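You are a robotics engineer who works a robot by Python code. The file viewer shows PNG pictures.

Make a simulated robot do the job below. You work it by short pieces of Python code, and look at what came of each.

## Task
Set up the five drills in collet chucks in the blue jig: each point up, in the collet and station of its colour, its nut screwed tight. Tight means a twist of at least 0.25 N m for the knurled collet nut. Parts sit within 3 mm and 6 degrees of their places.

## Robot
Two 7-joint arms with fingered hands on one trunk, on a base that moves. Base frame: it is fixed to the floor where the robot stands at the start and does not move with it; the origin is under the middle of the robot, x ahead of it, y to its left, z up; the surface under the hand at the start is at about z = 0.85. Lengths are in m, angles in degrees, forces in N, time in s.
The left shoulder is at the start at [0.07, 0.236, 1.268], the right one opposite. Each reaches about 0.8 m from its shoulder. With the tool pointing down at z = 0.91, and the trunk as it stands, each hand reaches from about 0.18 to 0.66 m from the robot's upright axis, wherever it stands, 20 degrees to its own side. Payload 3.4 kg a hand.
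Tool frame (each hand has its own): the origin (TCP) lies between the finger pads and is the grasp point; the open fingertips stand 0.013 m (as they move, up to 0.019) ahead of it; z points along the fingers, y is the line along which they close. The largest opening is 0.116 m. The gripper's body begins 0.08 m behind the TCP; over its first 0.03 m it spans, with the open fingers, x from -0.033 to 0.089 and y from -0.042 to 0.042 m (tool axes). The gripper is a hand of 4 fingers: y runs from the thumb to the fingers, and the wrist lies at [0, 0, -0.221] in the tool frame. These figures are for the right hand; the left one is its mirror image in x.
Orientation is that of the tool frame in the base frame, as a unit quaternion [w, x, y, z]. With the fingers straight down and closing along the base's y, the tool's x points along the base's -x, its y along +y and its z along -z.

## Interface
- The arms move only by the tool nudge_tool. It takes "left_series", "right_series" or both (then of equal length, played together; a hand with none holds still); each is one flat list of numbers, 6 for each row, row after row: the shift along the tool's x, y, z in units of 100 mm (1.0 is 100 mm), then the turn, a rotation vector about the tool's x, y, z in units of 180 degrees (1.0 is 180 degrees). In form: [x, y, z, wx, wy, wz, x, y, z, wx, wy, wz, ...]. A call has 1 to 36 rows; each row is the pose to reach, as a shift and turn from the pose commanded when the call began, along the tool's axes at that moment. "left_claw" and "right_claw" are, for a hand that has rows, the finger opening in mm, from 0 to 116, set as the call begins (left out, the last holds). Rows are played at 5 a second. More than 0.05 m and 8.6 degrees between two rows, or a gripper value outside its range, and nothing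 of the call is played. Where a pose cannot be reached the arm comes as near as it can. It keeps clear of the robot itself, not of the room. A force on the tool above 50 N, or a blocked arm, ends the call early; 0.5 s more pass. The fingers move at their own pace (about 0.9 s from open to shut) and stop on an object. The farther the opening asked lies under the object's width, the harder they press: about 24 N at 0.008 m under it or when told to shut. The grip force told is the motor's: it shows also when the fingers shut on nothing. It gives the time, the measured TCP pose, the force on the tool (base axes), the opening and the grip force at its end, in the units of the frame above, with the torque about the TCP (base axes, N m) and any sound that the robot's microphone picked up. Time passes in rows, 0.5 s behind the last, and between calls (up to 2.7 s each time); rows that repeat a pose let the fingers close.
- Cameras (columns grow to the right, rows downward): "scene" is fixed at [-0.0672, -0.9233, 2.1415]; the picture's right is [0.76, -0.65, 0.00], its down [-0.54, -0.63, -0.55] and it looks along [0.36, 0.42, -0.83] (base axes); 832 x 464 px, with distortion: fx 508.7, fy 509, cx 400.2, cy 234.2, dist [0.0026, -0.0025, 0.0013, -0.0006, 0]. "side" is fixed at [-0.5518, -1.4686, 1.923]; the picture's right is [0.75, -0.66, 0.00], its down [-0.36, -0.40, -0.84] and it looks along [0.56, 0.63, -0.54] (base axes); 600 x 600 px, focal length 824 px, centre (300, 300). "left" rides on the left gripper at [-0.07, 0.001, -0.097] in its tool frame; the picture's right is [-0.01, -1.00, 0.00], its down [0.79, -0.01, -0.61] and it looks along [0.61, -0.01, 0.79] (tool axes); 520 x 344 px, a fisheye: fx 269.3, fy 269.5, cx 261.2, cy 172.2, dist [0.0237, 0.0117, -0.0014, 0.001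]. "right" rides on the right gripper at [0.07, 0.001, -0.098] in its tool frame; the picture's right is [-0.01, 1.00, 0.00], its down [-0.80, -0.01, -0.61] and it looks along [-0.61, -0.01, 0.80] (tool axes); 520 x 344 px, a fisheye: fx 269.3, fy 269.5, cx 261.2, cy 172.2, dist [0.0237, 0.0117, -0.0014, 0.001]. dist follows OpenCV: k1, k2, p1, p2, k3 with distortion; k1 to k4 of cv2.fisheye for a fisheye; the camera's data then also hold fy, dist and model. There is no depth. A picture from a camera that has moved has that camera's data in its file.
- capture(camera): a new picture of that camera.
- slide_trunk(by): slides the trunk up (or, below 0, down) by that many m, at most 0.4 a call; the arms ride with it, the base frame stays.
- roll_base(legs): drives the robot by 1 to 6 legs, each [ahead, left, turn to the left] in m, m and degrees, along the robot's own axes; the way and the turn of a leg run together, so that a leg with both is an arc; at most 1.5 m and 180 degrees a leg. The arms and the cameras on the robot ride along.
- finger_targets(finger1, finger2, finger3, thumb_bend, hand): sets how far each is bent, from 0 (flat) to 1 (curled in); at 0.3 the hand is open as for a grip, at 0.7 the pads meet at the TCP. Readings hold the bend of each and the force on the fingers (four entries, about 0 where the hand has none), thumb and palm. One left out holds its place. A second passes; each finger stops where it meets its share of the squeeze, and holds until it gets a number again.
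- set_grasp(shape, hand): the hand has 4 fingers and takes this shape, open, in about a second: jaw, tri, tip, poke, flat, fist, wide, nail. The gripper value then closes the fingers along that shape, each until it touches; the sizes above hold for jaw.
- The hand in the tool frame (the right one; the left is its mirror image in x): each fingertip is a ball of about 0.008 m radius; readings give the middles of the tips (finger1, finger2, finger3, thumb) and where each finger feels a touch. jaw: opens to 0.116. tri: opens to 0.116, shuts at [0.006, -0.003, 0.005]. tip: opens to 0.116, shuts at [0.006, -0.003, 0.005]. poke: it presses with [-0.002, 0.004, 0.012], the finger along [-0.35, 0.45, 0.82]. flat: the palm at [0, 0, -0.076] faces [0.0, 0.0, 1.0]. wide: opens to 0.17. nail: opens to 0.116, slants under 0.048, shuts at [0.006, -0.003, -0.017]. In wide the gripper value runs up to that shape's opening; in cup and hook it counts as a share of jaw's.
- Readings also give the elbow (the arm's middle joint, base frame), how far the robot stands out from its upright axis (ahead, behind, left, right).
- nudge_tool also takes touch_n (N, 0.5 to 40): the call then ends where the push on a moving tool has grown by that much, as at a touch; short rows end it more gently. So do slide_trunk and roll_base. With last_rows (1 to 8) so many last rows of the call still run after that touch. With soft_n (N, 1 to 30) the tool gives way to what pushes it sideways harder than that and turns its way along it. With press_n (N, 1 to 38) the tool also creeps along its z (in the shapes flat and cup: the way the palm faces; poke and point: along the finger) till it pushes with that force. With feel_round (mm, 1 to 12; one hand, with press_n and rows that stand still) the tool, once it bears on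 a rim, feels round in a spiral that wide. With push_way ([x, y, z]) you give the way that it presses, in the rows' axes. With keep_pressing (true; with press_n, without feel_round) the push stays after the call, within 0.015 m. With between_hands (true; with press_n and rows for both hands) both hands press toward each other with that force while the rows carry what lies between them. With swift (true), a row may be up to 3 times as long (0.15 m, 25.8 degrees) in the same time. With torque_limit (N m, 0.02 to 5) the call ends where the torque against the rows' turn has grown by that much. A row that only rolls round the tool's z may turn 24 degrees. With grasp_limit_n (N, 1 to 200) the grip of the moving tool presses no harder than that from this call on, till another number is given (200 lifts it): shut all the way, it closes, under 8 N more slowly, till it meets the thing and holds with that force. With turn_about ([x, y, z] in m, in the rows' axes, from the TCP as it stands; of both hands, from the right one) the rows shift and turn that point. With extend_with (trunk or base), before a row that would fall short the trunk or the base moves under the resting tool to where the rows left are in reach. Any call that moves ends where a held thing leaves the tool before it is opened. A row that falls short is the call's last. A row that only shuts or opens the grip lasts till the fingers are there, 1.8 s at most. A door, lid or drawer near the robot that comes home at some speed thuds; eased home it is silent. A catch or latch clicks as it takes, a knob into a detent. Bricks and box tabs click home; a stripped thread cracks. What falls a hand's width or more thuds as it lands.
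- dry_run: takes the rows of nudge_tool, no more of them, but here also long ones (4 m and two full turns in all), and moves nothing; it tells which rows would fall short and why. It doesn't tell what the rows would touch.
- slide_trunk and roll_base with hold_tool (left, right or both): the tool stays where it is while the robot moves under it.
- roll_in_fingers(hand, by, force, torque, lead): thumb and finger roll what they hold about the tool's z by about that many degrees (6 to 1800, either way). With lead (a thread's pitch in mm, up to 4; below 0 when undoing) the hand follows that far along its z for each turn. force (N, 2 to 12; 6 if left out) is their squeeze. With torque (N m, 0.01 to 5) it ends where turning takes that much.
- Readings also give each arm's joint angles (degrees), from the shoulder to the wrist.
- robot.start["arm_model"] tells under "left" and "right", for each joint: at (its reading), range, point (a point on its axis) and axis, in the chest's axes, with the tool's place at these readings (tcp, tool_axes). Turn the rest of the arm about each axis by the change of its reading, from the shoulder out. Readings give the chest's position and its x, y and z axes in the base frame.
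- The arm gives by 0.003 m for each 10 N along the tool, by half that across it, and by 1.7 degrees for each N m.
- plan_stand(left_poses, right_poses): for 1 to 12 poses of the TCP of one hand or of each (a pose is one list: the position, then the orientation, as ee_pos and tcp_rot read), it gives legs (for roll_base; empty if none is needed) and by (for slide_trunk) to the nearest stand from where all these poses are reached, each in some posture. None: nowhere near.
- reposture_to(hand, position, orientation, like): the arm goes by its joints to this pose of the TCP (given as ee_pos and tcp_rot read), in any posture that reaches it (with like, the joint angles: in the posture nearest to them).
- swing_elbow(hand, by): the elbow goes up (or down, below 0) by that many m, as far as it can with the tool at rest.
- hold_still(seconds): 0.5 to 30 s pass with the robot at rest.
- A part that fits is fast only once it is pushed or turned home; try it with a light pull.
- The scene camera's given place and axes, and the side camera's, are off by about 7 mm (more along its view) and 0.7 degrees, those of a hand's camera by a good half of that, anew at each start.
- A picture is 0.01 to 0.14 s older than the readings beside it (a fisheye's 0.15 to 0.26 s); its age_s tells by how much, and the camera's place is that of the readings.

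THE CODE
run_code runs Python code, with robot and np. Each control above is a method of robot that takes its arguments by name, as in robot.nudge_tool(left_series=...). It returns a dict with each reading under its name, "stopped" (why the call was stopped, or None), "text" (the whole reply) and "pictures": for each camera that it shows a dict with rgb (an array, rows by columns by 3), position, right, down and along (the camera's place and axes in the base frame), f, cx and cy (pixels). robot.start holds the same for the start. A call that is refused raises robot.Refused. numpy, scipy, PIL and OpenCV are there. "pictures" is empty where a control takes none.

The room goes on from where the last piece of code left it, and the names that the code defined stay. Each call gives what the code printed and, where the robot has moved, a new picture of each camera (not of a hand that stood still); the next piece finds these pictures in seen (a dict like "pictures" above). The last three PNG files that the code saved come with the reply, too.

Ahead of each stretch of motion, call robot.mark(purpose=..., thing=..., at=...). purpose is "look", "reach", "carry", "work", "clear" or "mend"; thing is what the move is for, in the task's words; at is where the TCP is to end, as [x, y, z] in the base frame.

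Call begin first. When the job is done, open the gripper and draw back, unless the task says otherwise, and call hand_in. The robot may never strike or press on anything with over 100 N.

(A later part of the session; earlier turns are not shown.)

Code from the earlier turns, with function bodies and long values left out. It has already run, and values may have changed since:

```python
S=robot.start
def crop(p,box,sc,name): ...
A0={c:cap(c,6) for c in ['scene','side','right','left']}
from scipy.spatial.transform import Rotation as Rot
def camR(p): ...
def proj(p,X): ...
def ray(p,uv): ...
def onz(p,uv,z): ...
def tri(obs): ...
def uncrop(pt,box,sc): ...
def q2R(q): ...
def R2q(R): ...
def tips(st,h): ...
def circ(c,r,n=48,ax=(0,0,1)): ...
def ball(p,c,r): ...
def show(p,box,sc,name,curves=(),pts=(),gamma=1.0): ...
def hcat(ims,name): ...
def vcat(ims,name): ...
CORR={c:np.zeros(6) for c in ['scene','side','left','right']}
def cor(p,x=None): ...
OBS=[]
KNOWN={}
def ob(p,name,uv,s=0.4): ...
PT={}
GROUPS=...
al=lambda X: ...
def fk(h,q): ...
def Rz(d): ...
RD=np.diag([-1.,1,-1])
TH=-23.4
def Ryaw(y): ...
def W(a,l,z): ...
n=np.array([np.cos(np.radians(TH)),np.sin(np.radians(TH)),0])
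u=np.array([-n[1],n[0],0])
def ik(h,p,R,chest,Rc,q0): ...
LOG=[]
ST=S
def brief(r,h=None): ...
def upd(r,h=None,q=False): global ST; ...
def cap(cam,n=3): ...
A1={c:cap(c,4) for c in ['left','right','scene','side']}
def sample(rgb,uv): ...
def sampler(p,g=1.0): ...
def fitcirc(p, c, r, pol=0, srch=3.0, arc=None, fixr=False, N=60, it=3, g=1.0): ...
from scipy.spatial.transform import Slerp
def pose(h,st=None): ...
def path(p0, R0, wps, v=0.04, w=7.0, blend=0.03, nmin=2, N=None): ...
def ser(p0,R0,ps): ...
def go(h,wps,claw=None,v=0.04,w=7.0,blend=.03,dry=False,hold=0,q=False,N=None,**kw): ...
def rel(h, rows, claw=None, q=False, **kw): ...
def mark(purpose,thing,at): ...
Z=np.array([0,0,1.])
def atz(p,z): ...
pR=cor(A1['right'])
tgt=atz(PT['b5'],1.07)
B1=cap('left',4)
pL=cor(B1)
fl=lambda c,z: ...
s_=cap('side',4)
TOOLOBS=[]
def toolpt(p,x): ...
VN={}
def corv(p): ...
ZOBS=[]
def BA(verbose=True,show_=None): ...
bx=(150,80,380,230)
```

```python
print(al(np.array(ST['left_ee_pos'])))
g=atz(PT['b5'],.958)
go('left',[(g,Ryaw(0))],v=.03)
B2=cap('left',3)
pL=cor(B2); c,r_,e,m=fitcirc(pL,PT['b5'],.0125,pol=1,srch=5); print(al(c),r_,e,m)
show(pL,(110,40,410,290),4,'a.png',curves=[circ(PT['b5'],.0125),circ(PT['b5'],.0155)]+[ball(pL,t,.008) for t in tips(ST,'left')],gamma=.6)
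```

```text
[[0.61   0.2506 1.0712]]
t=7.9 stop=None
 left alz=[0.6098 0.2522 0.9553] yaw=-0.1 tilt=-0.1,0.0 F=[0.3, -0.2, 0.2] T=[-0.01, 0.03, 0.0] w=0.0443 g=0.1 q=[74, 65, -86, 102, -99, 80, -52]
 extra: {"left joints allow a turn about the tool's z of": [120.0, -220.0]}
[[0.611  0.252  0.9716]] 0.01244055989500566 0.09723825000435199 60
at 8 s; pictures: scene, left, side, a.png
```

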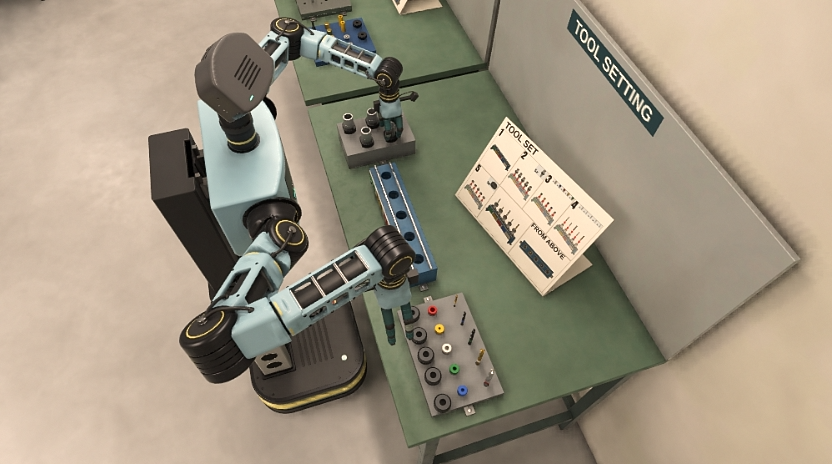

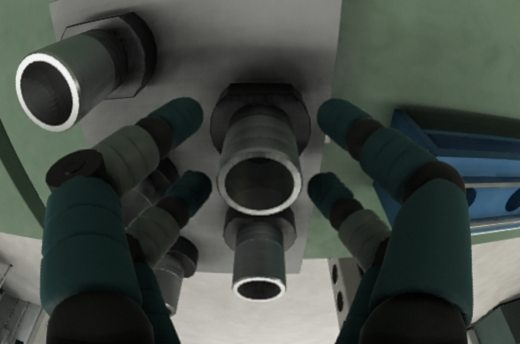

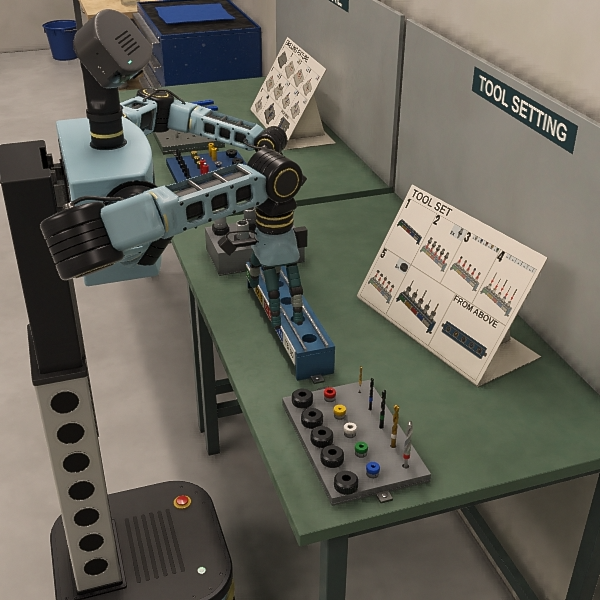

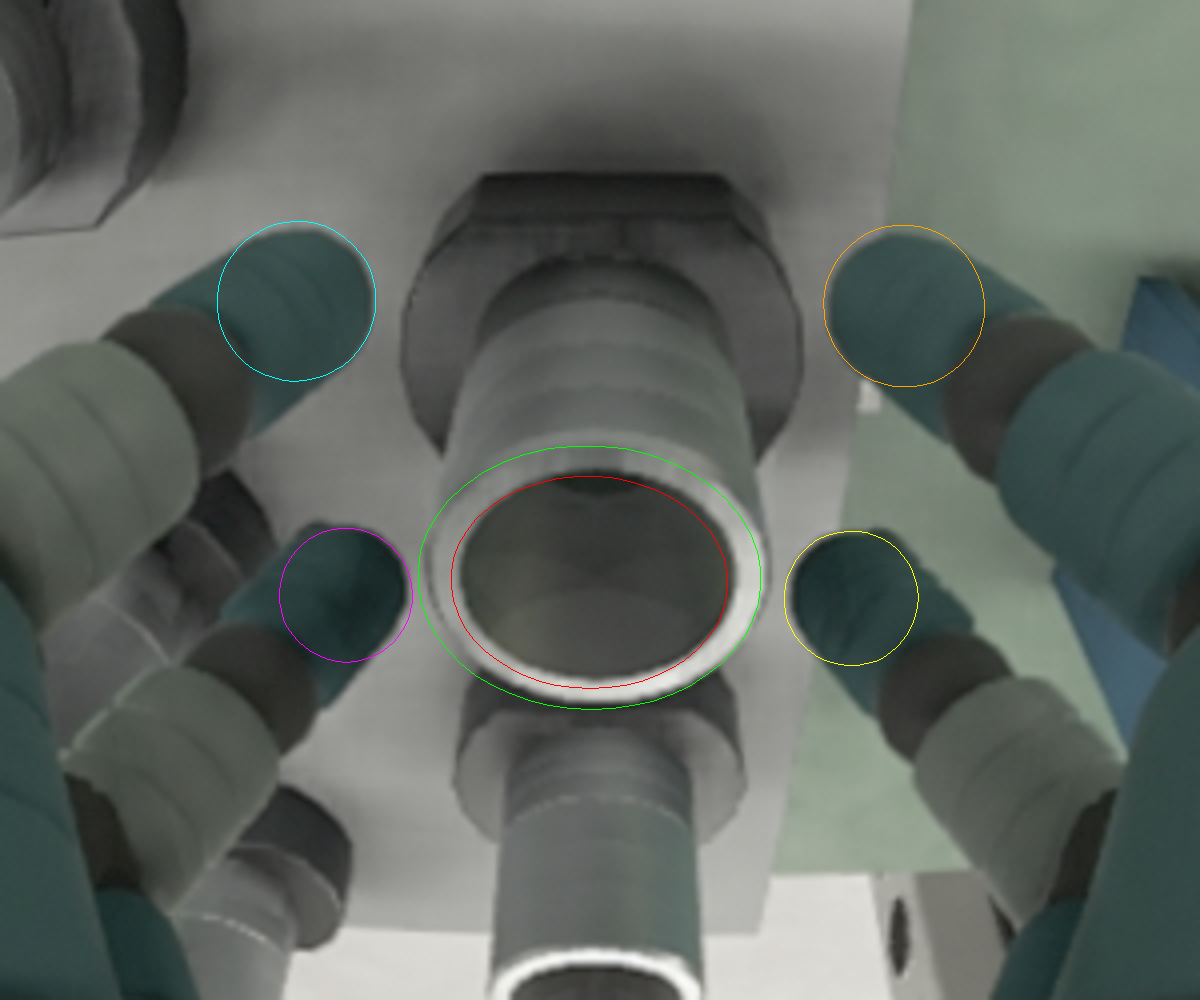

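```python
r=robot.capture(camera='left'); print(r['text'][:300]); 
pL=cor(B2)
for k in ['b3','b4','b5']:
    c,r_,e,m=fitcirc(pL,PT[k],.0125,pol=1,srch=4); print(k,al(c),r_,e,m); ob(B2,k,proj(pL,c)[0],.25)
BA(False,['b'])
print(CORR['left']*1000, VN[id(B2)]*1000,VN[id(B1)]*1000)
r=rel('left',[(0,0,0)],claw=0)
print(r['left_fingertips'],r['left_finger forces'])
B3=cap('left',3)
pL=cor(B3); c,r_,e,m=fitcirc(pL,PT['b5'],.0125,pol=1,srch=5); print(al(c),r_,e,m)
```

```text
taken
b3 [[0.6505 0.3271 0.9716]] 0.012480017144138345 0.05579964984731679 60
b4 [[0.5332 0.2524 0.9716]] 0.01210532778168549 0.14614950821693842 60
b5 [[0.611  0.252  0.9716]] 0.012433237220613881 0.11943113602335545 60
b1 [0.4919 0.3298 0.9702] [1.5 1.7 0.8]
b2 [0.5701 0.3293 0.9702] [1.7 1.9 0.8]
b3 [0.6503 0.3292 0.9702] [0.6 0.5 0.8]
b4 [0.5291 0.2529 0.9702] [0.7 0.4 0.8]
b5 [0.6096 0.2525 0.9702] [0.5 0.4 0.8]
blk1 [0.6825 0.2121 0.9178] [4.5 4.9 4.7]
blk1b [0.6824 0.2112 0.8548] [5.5 6.  5.7]
[ 0.018   0.2426 11.2623 -2.2184 -4.9812 -1.7391] [-0.2519  0.15   -0.439  -0.5609 -0.6764  0.2666] [ 0.0007 -0.1549  0.4448  0.2253 -1.0293  0.3063]
t=9.9 stop=None
 left alz=[0.6103 0.254  0.9549] yaw=-0.1 tilt=-0.1,0.0 F=[-0.5, 1.4, -0.4] T=[0.02, -0.02, 0.0] w=0.0060 g=24.1 q=[74, 65, -86, 102, -99, 80, -52]
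 extra: {'left_mean force': [0.07, -0.13, -0.05], 'left_touch': [[-0.0144, 0.0063, 0.004], [0.0138, 0.0026, 0.0041], [0.014, -0.0054, 0.0034], [-0.0164, -0.0036, 0.0017]], 'right_mean force': [0.03, -0.04, 0.07], "left joints allow a turn about the tool's z of": [120.0, -220.0]}
[[-0.0187, 0.0089, 0.0031], [0.0193, 0.0033, 0.0014], [0.0195, -0.0057, 0.002], [-0.0218, -0.0045, 0.0006]] [30.5, 26.4, 28.8, 0.0, 30.3, 0.0]
[[0.6108 0.2533 0.9702]] 0.012506479688334772 0.09682876888095263 60
at 10 s; pictures: scene, left, side
```

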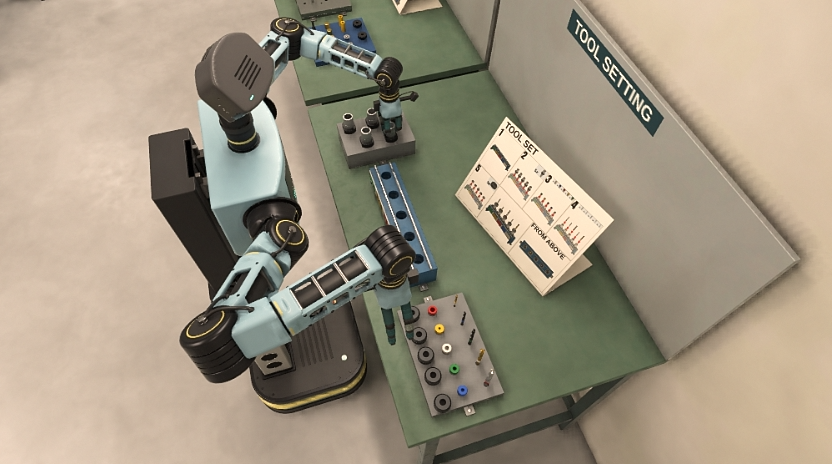

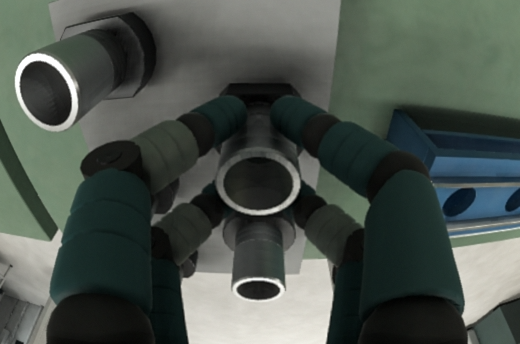

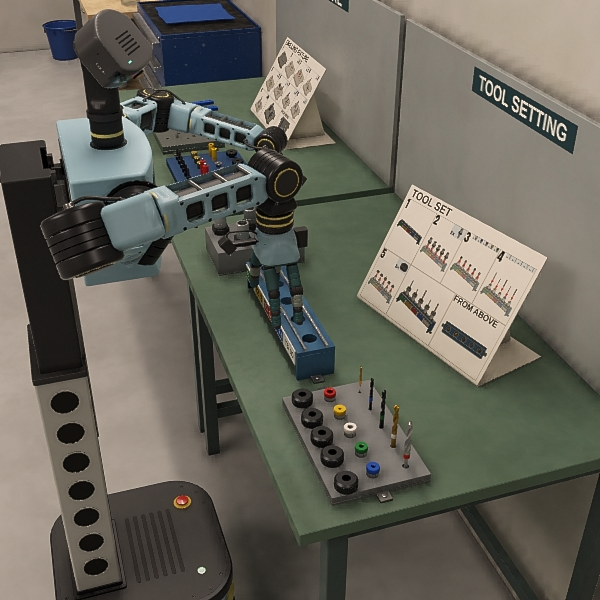

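```python
for B in (B2,B3):
    pL=cor(B); print('cam',al(B['position']), al(np.array(B['st']['left_ee_pos'])))
    for k in ['b3','b4','b5']:
        c,r_,e,m=fitcirc(pL,PT[k],.0125,pol=1,srch=5); print(k,al(c),proj(pL,c),r_,e)
for r in LOG: print(r['t'],al(np.array(r['right_ee_pos'])),r['right_tcp_rot'],al(np.array(r['chest position'])),r['robot x, y, heading'],r['left_joint angles'], r['trunk travel left (down, up)'])
print(LOG[-1]['text'])
```

```text
cam [[0.6805 0.2512 1.0542]] [[0.6098 0.2522 0.9553]]
b3 [[0.6503 0.3284 0.9702]] [[44.7217 94.3929]] 0.012676538569289545 0.09053268770727302
b4 [[0.5301 0.2525 0.9702]] [[258.6125 290.2226]] 0.012413043147992771 0.11600280210342809
b5 [[0.61   0.2521 0.9702]] [[258.9629 185.562 ]] 0.012704610822595625 0.1000427721347539
cam [[0.6802 0.252  1.0529]] [[0.6103 0.254  0.9549]]
b3 [[0.6504 0.3283 0.9702]] [[43.9253 94.3472]] 0.012464874409137433 0.09718181535076603
b4 [[0.5319 0.2536 0.9702]] [[257.9023 290.3777]] 0.01225421951311915 0.10262332656712109
b5 [[0.6108 0.2533 0.9702]] [[257.771  185.3761]] 0.012506479688334772 0.09682876888095263
2.4 [[ 0.4052 -0.4553  1.1939]] [-0.002, 0.203, 0.979, 0.0] [[ 0.1495 -0.0593  1.2671]] [0.1132, -0.1126, -23.6] [96.6, 11.4, -79.9, 92.7, -82.9, 101.0, -7.5] [-0.775, 0.165]
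6.0 [[ 0.4075 -0.4547  1.1921]] [-0.001, 0.203, 0.979, 0.001] [[ 0.1493 -0.0583  1.2685]] [0.1132, -0.1126, -23.6] [84.5, 66.0, -79.3, 104.7, -90.8, 96.1, -51.5] [-0.775, 0.165]
7.9 [[ 0.4074 -0.4546  1.1921]] [-0.001, 0.203, 0.979, 0.001] [[ 0.149  -0.0581  1.2684]] [0.1132, -0.1126, -23.6] [73.6, 65.0, -86.3, 102.2, -99.3, 80.4, -52.3] [-0.775, 0.165]
9.9 [[ 0.4077 -0.4542  1.1922]] [-0.002, 0.203, 0.979, 0.0] [[ 0.1501 -0.0572  1.2713]] [0.1132, -0.1126, -23.6] [73.6, 65.0, -86.4, 102.2, -99.3, 80.4, -52.3] [-0.775, 0.165]
t: 9.9
left_ee_pos: [0.661, -0.0093, 0.9549]
left_tcp_rot: [0.001, 0.204, 0.979, 0.0]
left_force: [-0.5, 1.4, -0.4]
left_mean force: [0.07, -0.13, -0.05]
left_ft_torque: [0.02, -0.02, 0.0]
left_gripper_width: 0.006
left_grasp_force: 24.1
left_shape: jaw
left_bend: [0.69, 0.73, 0.72, 0.78]
left_finger forces: [30.5, 26.4, 28.8, 0.0, 30.3, 0.0]
left_fingertips: [[-0.0187, 0.0089, 0.0031], [0.0193, 0.0033, 0.0014], [0.0195, -0.0057, 0.002], [-0.0218, -0.0045, 0.0006]]
left_touch: [[-0.0144, 0.0063, 0.004], [0.0138, 0.0026, 0.0041], [0.014, -0.0054, 0.0034], [-0.0164, -0.0036, 0.0017]]
left_joint angles: [73.6, 65.0, -86.4, 102.2, -99.3, 80.4, -52.3]
left_elbow: [0.4903, 0.2403, 1.2287]
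right_ee_pos: [0.1938, -0.5788, 1.1922]
right_tcp_rot: [-0.002, 0.203, 0.979, 0.0]
right_force: [-0.2, -0.6, 0.6]
right_mean force: [0.03, -0.04, 0.07]
right_ft_torque: [-0.01, -0.01, 0.01]
right_gripper_width: 0.1159
right_grasp_force: 0.0
right_shape: jaw
right_bend: [0.3, 0.3, 0.3, 0.3]
right_finger forces: [0.0, 0.1, 0.0, 0.0, 0.0, 0.0]
right_fingertips: [[0.019, 0.0657, 0.0056], [-0.0194, 0.0657, 0.0051], [-0.02, -0.0664, 0.0056], [0.0184, -0.0652, 0.0041]]
right_joint angles: [52.4, 127.7, -32.4, 132.4, -56.4, 92.9, 106.9]
right_elbow: [-0.1037, -0.5176, 1.3829]
left joints allow a turn about the tool's z of: [120.0, -220.0]
trunk travel left (down, up): [-0.775, 0.165]
robot x, y, heading: [0.1132, -0.1126, -23.6]
stands out: [0.557, 0.263, 0.538, 0.534]
chest position: [0.115, -0.1121, 1.2713]
chest axes: [[0.9166, -0.3998, -0.0018], [0.3998, 0.9166, -0.0003], [0.0018, -0.0005, 1.0]]
at 10 s; pictures: none, as the robot has not moved
```

```python
def allviews():
    d={}
    for o in OBS: d[id(o[0])]=o[0]
    return list(d.values())
for c in A0: A0[c]['st']=S
MOUNT={}
for h,vs in [('left',[A0['left'],A1['left'],B1,B2,B3]),('right',[A0['right'],A1['right']])]:
    Rm=Rot.from_matrix([q2R(v['st'][h+'_tcp_rot']).T@camR(v).T for v in vs]).mean().as_matrix()
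    MOUNT[h]=(np.array([-.07,.001,-.097]) if h=='left' else np.array([.07,.001,-.098]),Rm); print(h,Rm.T)
def camtool(p,h):
    t,Rm=MOUNT[h]; R=camR(p).T@Rm.T; return np.array(p['position'])-R@t,R
def setview(p,h,P,R):
    t,Rm=MOUNT[h]; p['position']=P+R@t; p['right'],p['down'],p['along']=(R@Rm).T; p['P']=P.copy(); p['R']=R.copy()
def mixR(Ra,Rb,k): return Ra@Rot.from_rotvec(k*Rot.from_matrix(Ra.T@Rb).as_rotvec()).as_matrix()
for v in [A0['left'],A0['right'],A1['left'],A1['right'],B1,B2,B3]:
    h=v['cam']; p1,R1=camtool(v,h); p2,R2=pose(h,v['st']); print(h,((p1-p2)*1000).round(1),np.degrees(Rot.from_matrix(R1@R2.T).as_rotvec()).round(2)); setview(v,h,(p1+p2)/2,mixR(R1,R2,.5))
def toolpt(p,x): return p['P']+p['R']@np.array(x)
EST={'left':[(B2['P']+B3['P'])/2,mixR(B2['R'],B3['R'],.5),.0005**2],'right':[np.mean([pose('right',r)[0] for r in LOG],0),A1['right']['R'],.0006**2]}
def pose(h,st=None):
    if st is None: return EST[h][0].copy(),EST[h][1].copy()
    return np.array(st[h+'_ee_pos']),q2R(st[h+'_tcp_rot'])
def filt(h,r,pred=None,qn=.0004):
    zs=[pose(h,r)]
    if h in r.get('pictures',{}): zs.append(camtool(r['pictures'][h],h))
    zp=np.mean([z[0] for z in zs],0); zR=mixR(zs[0][1],zs[-1][1],.5); rv=.0009**2/len(zs)
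    if pred is None or np.linalg.norm(zp-pred[0])>.004:
        if pred is not None: print(' (estimate reset, off by',((zp-pred[0])*1000).round(1),')')
        EST[h]=[zp,zR,rv]; return
    v=EST[h][2]+qn**2; k=v/(v+rv); EST[h]=[pred[0]+k*(zp-pred[0]),mixR(pred[1],zR,.35),v*(1-k)]
def brief(r,h=None):
    s='t=%.1f stop=%s'%(r['t'],r['stopped'])
    for k in ([h] if h else ['left','right']):
        p,R=pose(k); rv=Rot.from_matrix(Rz(-TH)@R@RD.T).as_euler('zyx',degrees=True)
        F=np.array(r.get(k+'_mean force',r[k+'_force']))
        s+='\n %s est=%s read=%s yaw=%.1f tilt=%.1f,%.1f F(alz)%s=%s T=%s w=%.4f g=%.1f q=%s'%(k,al(p)[0],al(np.array(r[k+'_ee_pos']))[0],rv[0],rv[1],rv[2],'m' if k+'_mean force' in r else '',al(F)[0].round(1),al(np.array(r[k+'_ft_torque']))[0].round(2),r[k+'_gripper_width'],r[k+'_grasp_force'],np.round(r[k+'_joint angles']).astype(int).tolist())
    ex={k:v for k,v in r.items() if k not in S and 'mean force' not in k and 'joints allow' not in k and 'touch' not in k}
    if ex: s+='\n extra: '+str(ex)
    print(s)
def run(h,ps,claw=None,q=False,**kw):
    p0,R0=pose(h); a={h+'_series':ser(p0,R0,ps)}
    if claw is not None: a[h+'_claw']=claw
    r=robot.nudge_tool(**a,**kw)
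    free=r['stopped'] is None and not any(k in kw for k in('press_n','soft_n'))
    filt(h,r,ps[-1] if free else None,.0002+.002*min(.2,np.linalg.norm(ps[-1][0]-p0)))
    return upd(r,h,q)
def go(h,wps,claw=None,v=0.04,w=7.0,blend=.03,dry=False,hold=0,q=False,N=None,**kw):
    p0,R0=pose(h); ps=path(p0,R0,wps,v,w,blend,N=N); ps+= [ps[-1]]*hold
    if dry:
        r=robot.dry_run(**{h+'_series':ser(p0,R0,ps)}); print(len(ps),'rows:',r['text'].split('\n')[0][:600]); return r
    return run(h,ps,claw,q,**kw)
def rel(h,rows,claw=None,q=False,**kw):
    p0,R0=pose(h); return run(h,[(p0+np.array(d,float),R0) for d in rows],claw,q,**kw)
def cap(cam,n=3):
    ps=[robot.capture(camera=cam)['pictures'][cam] for i in range(n)]
    p=dict(ps[-1]); p['rgb']=np.clip(np.mean([q['rgb'].astype(float) for q in ps],0)+.5,0,255).astype(np.uint8); p['cam']=cam; p['st']={k:v for k,v in ST.items() if k!='pictures'}
    if cam in EST: setview(p,cam,*pose(cam))
    return p
import inspect
_old=BA
def BA(verbose=True,show_=None,sv=.0006):
    names=sorted({o[1] for o in OBS if o[1] not in KNOWN}); cams=list(CORR)
    for nn in names:
        if nn not in PT:
            oo=[(cor(o[0]),o[2]) for o in OBS if o[1]==nn]
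            PT[nn]=tri(oo)[0] if len(oo)>1 else onz(oo[0][0],oo[0][1],0.95)[0]
    views={}
    for o in OBS: views.setdefault(id(o[0]),[]).append(o)
    hv=[k for k,oo in views.items() if oo[0][0]['cam'] in('left','right')]
    x=np.r_[np.concatenate([CORR[c] for c in cams]),np.concatenate([PT[k] for k in names]),np.concatenate([VN.get(k,np.zeros(6)) for k in hv])]
    o2=24+3*len(names); ni={k:24+3*i for i,k in enumerate(names)}
    for it in range(5):
        rows=[];rs=[];bad=[]
        def add(r,J): 
            for a,b in zip(r,J): rs.append(a); rows.append(b)
        for vid,oo in views.items():
            p=oo[0][0]; ci=6*cams.index(p['cam']); vi=o2+6*hv.index(vid) if vid in hv else None
            c=x[ci:ci+6]+(x[vi:vi+6] if vi else 0); X=np.array([KNOWN[o[1]] if o[1] in KNOWN else x[ni[o[1]]:ni[o[1]]+3] for o in oo])
            pc=cor(p,c); q=proj(pc,X); e=q-np.array([o[2] for o in oo]); h=1e-6
            Jc=np.stack([(proj(cor(p,c+h*np.eye(6)[k]),X)-q)/h for k in range(6)],2); Jp=np.stack([(proj(pc,X+h*np.eye(3)[k])-q)/h for k in range(3)],2)
            for j,o in enumerate(oo):
                z=np.hypot(*e[j])/o[3]; w=1/o[3]/np.sqrt(max(1,z/2)); J=np.zeros((2,len(x))); J[:,ci:ci+6]=Jc[j]
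                if vi: J[:,vi:vi+6]=Jc[j]
                if o[1] in ni: J[:,ni[o[1]]:ni[o[1]]+3]=Jp[j]
                add(e[j]*w,J*w)
                if z>2.5: bad.append((p['cam'],o[1],e[j].round(1).tolist()))
        for p,X,uv,s in TOOLOBS:
            ci=6*cams.index(p['cam']); c=x[ci:ci+6]; Xw=toolpt(p,X); q=proj(cor(p,c),Xw)[0]; J=np.zeros((2,len(x)))
            J[:,ci:ci+6]=np.stack([(proj(cor(p,c+1e-6*np.eye(6)[k]),Xw)[0]-q)/1e-6 for k in range(6)],1); s=np.ones(2)*s; add((q-uv)/s,J/s[:,None])
            if verbose and it==4: print('tool',p['cam'],np.round(X,3),(q-uv).round(1))
        I=np.eye(len(x))
        for i,c in enumerate(cams):
            s=(1 if c in('scene','side') else .55)*np.array([.005,.005,.011,.008,.008,.008]); add(x[6*i:6*i+6]/s,I[6*i:6*i+6]/s[:,None])
        for i,k in enumerate(hv):
            s=np.array([sv]*3+[.0015]*3); a=o2+6*i; add(x[a:a+6]/s,I[a:a+6]/s[:,None])
        for g in GROUPS:
            ii=[ni[k]+2 for k in g if k in ni]
            if ii: J=(I[ii]-I[ii].mean(0))/.0001; add(J@x,J)
        for ka,kb,ax,val,s in ZOBS:
            J=np.zeros((1,len(x))); J[0,ni[ka]:ni[ka]+3]=np.array(ax)/s
            if kb: J[0,ni[kb]:ni[kb]+3]=-np.array(ax)/s
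            add([J[0]@x-val/s],J)
        for k in names: add((x[ni[k]:ni[k]+3]-PT[k])/.05,I[ni[k]:ni[k]+3]/.05)
        J=np.array(rows); r=np.array(rs); H=J.T@J; x=x-np.linalg.solve(H,J.T@r)
    sd=np.sqrt(np.diag(np.linalg.inv(H)))
    for i,c in enumerate(cams): CORR[c]=x[6*i:6*i+6]
    for k in names: PT[k]=x[ni[k]:ni[k]+3]
    for i,k in enumerate(hv): VN[k]=x[o2+6*i:o2+6*i+6]
    if verbose:
        print('chi2',r@r,len(r)-len(x),bad)
        for i,c in enumerate(cams): print(c,(CORR[c][:3]*1000).round(1),np.degrees(CORR[c][3:]).round(2),(sd[6*i:6*i+3]*1000).round(1))
    for k in names:
        if show_ and any(k.startswith(s) for s in show_): print(k,al(PT[k])[0],(sd[ni[k]:ni[k]+3]*1000).round(1))
BA(True,['b','h'])
p0,R0=pose('left'); off=PT['b5']-p0; print('off',al(off)); zg=p0[2]
hv_=atz(PT['h5']-off,zg+.085)
wps=[(p0+Z*.09,R0),(hv_,R0)]
go('left',wps,dry=True); go('left',wps+[(hv_-Z*.082,R0)],dry=True)
```

```text
left [[-0.0082 -1.     -0.0006]
 [ 0.795  -0.0061 -0.6066]
 [ 0.6066 -0.0055  0.795 ]]
right [[-0.0107  0.9999  0.0007]
 [-0.7936 -0.0081 -0.6084]
 [-0.6083 -0.0071  0.7937]]
left [-1.   0.3  0.7] [0.01 0.07 0.01]
right [ 0.5  0.1 -2.6] [-0.12  0.03  0.03]
left [-1.7 -1.8  1.5] [-0.   -0.05 -0.02]
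right [-0.3 -0.8 -2.1] [ 0.09 -0.08 -0.03]
left [-0.1 -1.7  1.1] [-0.09 -0.04  0.04]
left [ 0.1 -2.   1.8] [ 0.01  0.   -0.02]
left [-1.1 -2.5  0.9] [ 0.04  0.02 -0.01]
tool left [-0.019  0.03   0.005] [-0.1 -1.1]
tool left [-0.019 -0.03   0.005] [-0.1 -0.9]
tool left [0.019 0.03  0.005] [0.8 1.7]
tool left [ 0.019 -0.03   0.005] [-0.6  1.2]
chi2 89.51861861324821 347 [('side', 'tB', [-2.0, -0.5])]
scene [-3.6  2.4 -0.6] [-0.65 -0.26  0.17] [3.4 3.2 3.3]
side [ 4.  -0.7  9.8] [0.1  0.26 0.17] [2.8 2.7 4.8]
left [ 1.7  0.4 10.2] [-0.17 -0.3  -0.15] [0.3 0.5 0.7]
right [ 2.4 -2.3 -0.5] [ 0.22  0.09 -0.12] [1.1 1.4 1.2]
b1 [0.492  0.3292 0.9712] [1.5 1.7 0.9]
b2 [0.5703 0.3285 0.9712] [1.8 1.9 0.9]
b3 [0.6505 0.3283 0.9712] [0.7 0.7 0.9]
b4 [0.5298 0.2522 0.9712] [0.8 0.6 0.9]
b5 [0.61   0.2519 0.9712] [0.6 0.5 0.9]
blk1 [0.683  0.2119 0.9182] [4.5 4.9 4.7]
blk1b [0.6829 0.211  0.8551] [5.6 6.  5.7]
h1 [0.5503 0.0964 0.9228] [0.8 0.8 0.8]
h2 [0.5503 0.0188 0.9228] [0.7 0.6 0.8]
h3 [ 0.55   -0.059   0.9228] [0.7 0.6 0.8]
h4 [ 0.55   -0.1365  0.9228] [0.8 0.6 0.8]
h5 [ 0.5499 -0.2144  0.9228] [0.8 0.7 0.8]
off [[-0.0002 -0.0001  0.0154]]
18 rows: every row is in reach
20 rows: every row is in reach
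at 10 s; pictures: scene, side
```

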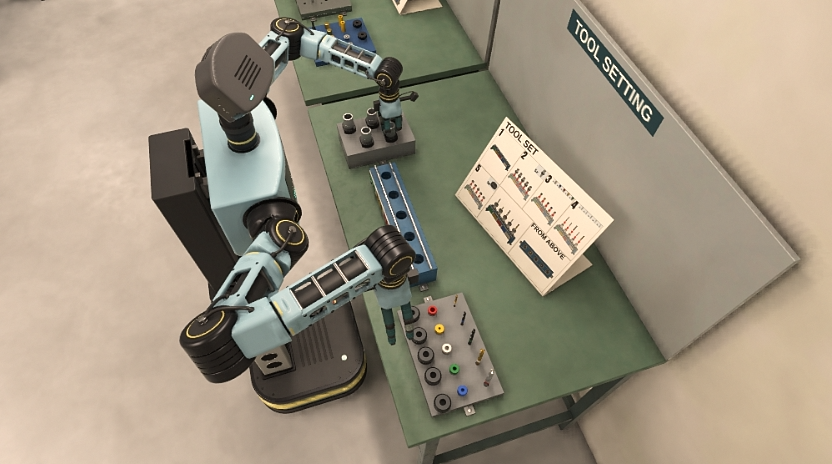

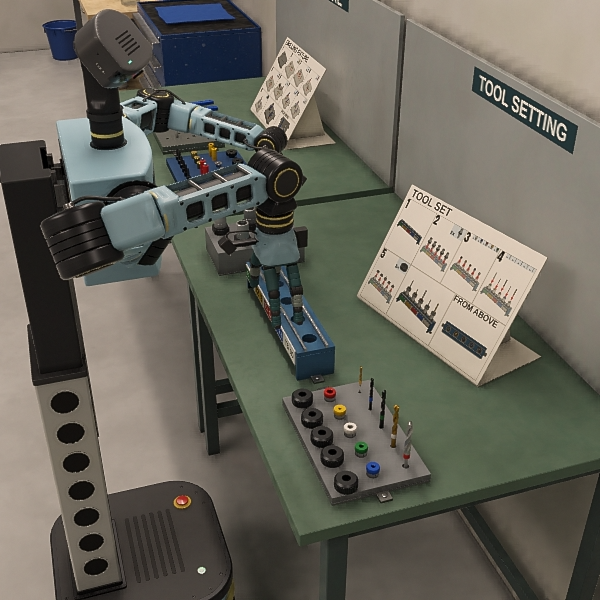

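```python
mark('carry','chuck body to the white station',atz(PT['h5']-off,zg+.004))
go('left',wps,blend=.025)
print(ST['left_fingertips'],ST['left_finger forces'])
B4=cap('left',3); s4=cap('side',3); c4=cap('scene',3)
P,R=pose('left'); top=P+R@(R0.T@off)
pL=cor(B4); c,r_,e,m=fitcirc(pL,top,.0125,pol=1,srch=5); print('top',al(top),al(c),r_,e,m)
show(pL,(110,0,410,290),4,'a.png',curves=[circ(top,.0125),circ(PT['h5'],.016),circ(PT['h4'],.016)],gamma=.6)
im1=show(cor(s4),(260,220,370,380),6,None,curves=[circ(top,.0155),circ(PT['h5'],.016),np.array([top,atz(top,.92)])],gamma=.7)
im2=show(cor(c4),(380,180,470,300),8,None,curves=[circ(top,.0155),circ(PT['h5'],.016),np.array([top,atz(top,.92)])],gamma=.7)
hcat([im1,im2],'b.png')
```

```text
(estimate reset, off by [ 6.6 -0.8 -1.5] )
t=14.8 stop=None
 left est=[ 0.5565 -0.2124  1.0393] read=[ 0.5565 -0.2124  1.0393] yaw=-0.1 tilt=-0.1,0.0 F(alz)=[ 0.2 -0.8 -5.7] T=[ 0.02 -0.    0.  ] w=0.0039 g=23.9 q=[86, -14, -86, 67, -96, 92, -9]
[[-0.0192, 0.0094, 0.003], [0.0194, 0.0002, -0.0004], [0.0189, -0.006, 0.002], [-0.0223, -0.0013, 0.0002]] [31.6, 36.8, 33.2, 0.0, 32.2, 0.0]
top [[ 0.5563 -0.2125  1.0547]] [[ 0.5567 -0.2139  1.0547]] 0.012682334034333045 0.31554504487284235 60
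at 15 s; pictures: scene, left, side, a.png, b.png
```

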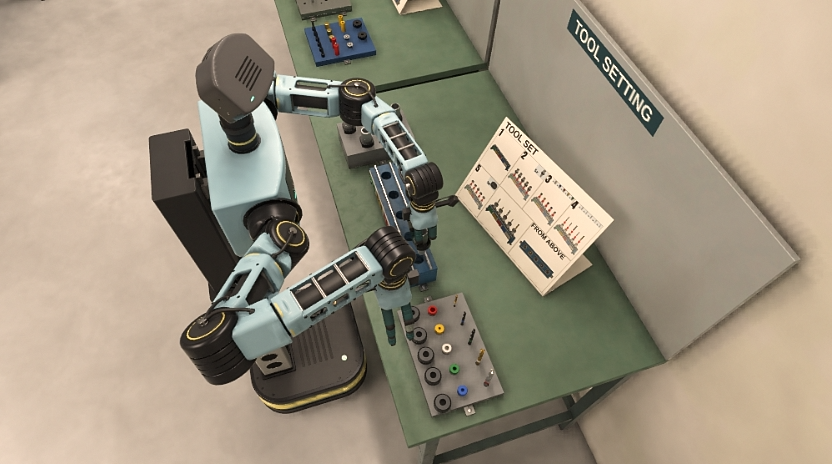

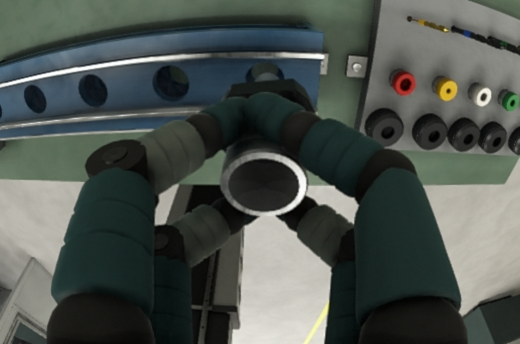

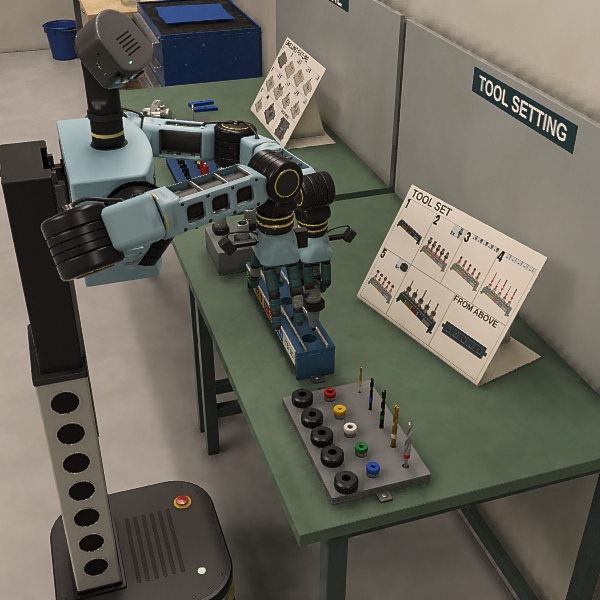

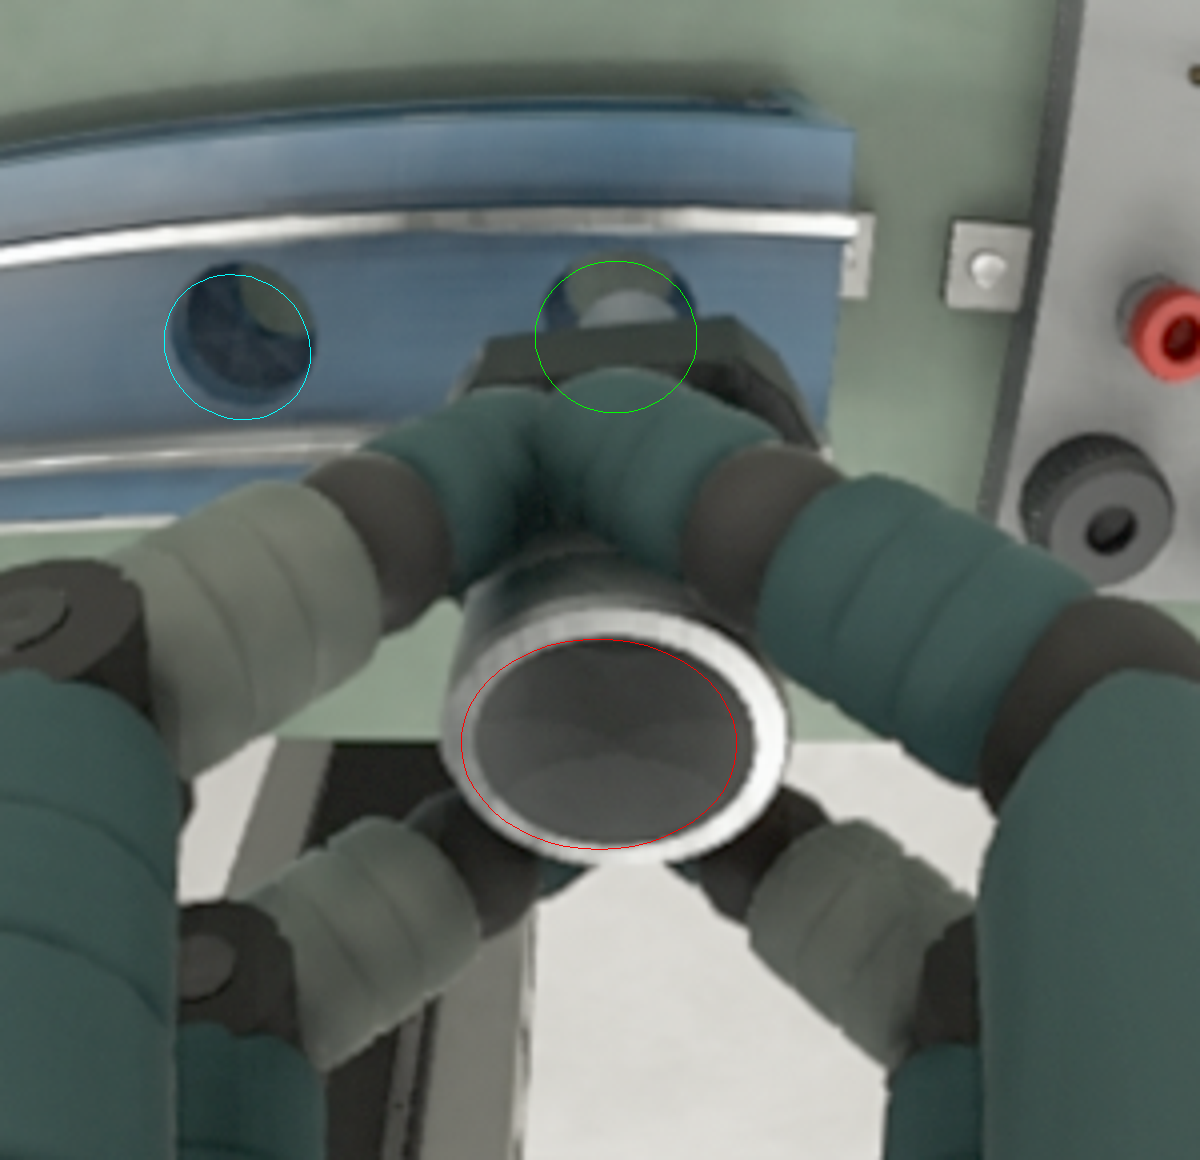

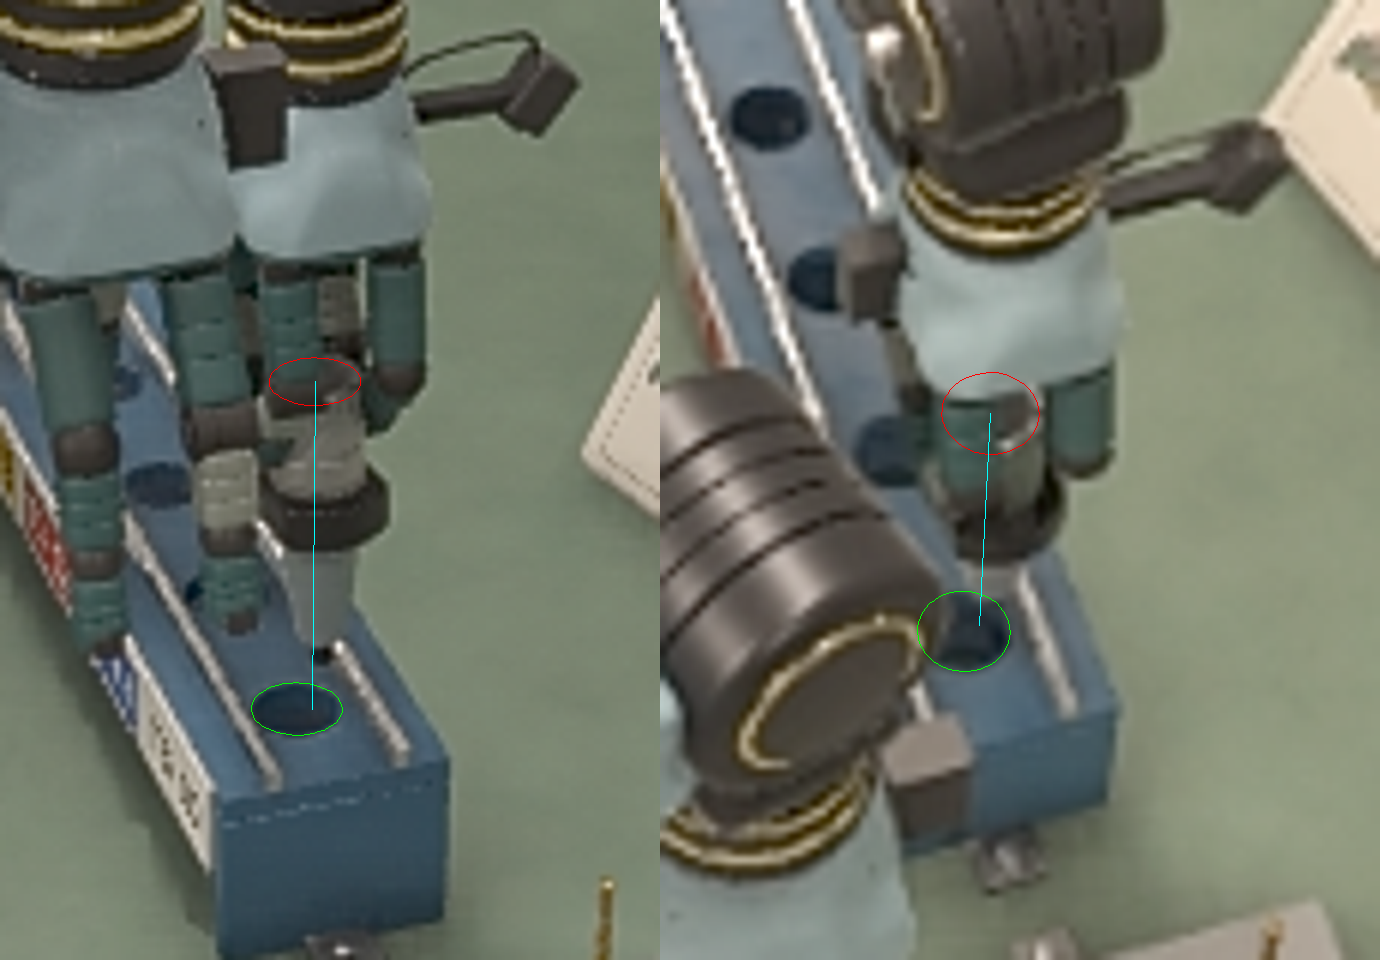

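```python
def rawcam(h):
    p=robot.capture(camera=h)['pictures'][h]; return camtool(p,h)
for i in range(2):
    P_,R_=rawcam('left'); print(al(P_),Rot.from_matrix(Rz(-TH)@R_@RD.T).as_euler('zyx',degrees=True))
print(seen['left']['position'],LOG[-1]['pictures'].keys())
b=(210,30,310,200); b2=(110,40,410,290)
for a,c in [((197,78),(483,173)),((403,78),(722,175)),((185,100),(468,217)),((415,100),(735,219))]:
    X,e=tri([(corv(B1),uncrop(a,b,6)),(corv(B2),uncrop(c,b2,4))]); print(al(X-PT['b5']),e)
show(B2,(200,60,320,150),10,'a.png',gamma=.5)
show(B4,(200,50,330,140),10,'b.png',gamma=.5)
show(s4,(290,270,340,350),14,'c.png',gamma=.7)
```

```text
[[ 0.5554 -0.2122  1.0424]] [-0.1618 -0.1202  0.0581]
[[ 0.5554 -0.2122  1.0424]] [-0.1618 -0.1202  0.0581]
[ 0.4898 -0.4424  1.1395] dict_keys([])
[[ 0.0196  0.0152 -0.0571]] [[-0.0, -0.0], [0.1, 0.0]]
[[ 0.0199 -0.0151 -0.0561]] [[-0.1, 0.0], [0.2, -0.1]]
[[ 0.0188  0.0158 -0.0435]] [[0.2, 0.1], [-0.4, -0.1]]
[[ 0.0189 -0.0159 -0.0433]] [[-0.5, 0.2], [0.9, -0.3]]
at 15 s; pictures: a.png, b.png, c.png
```

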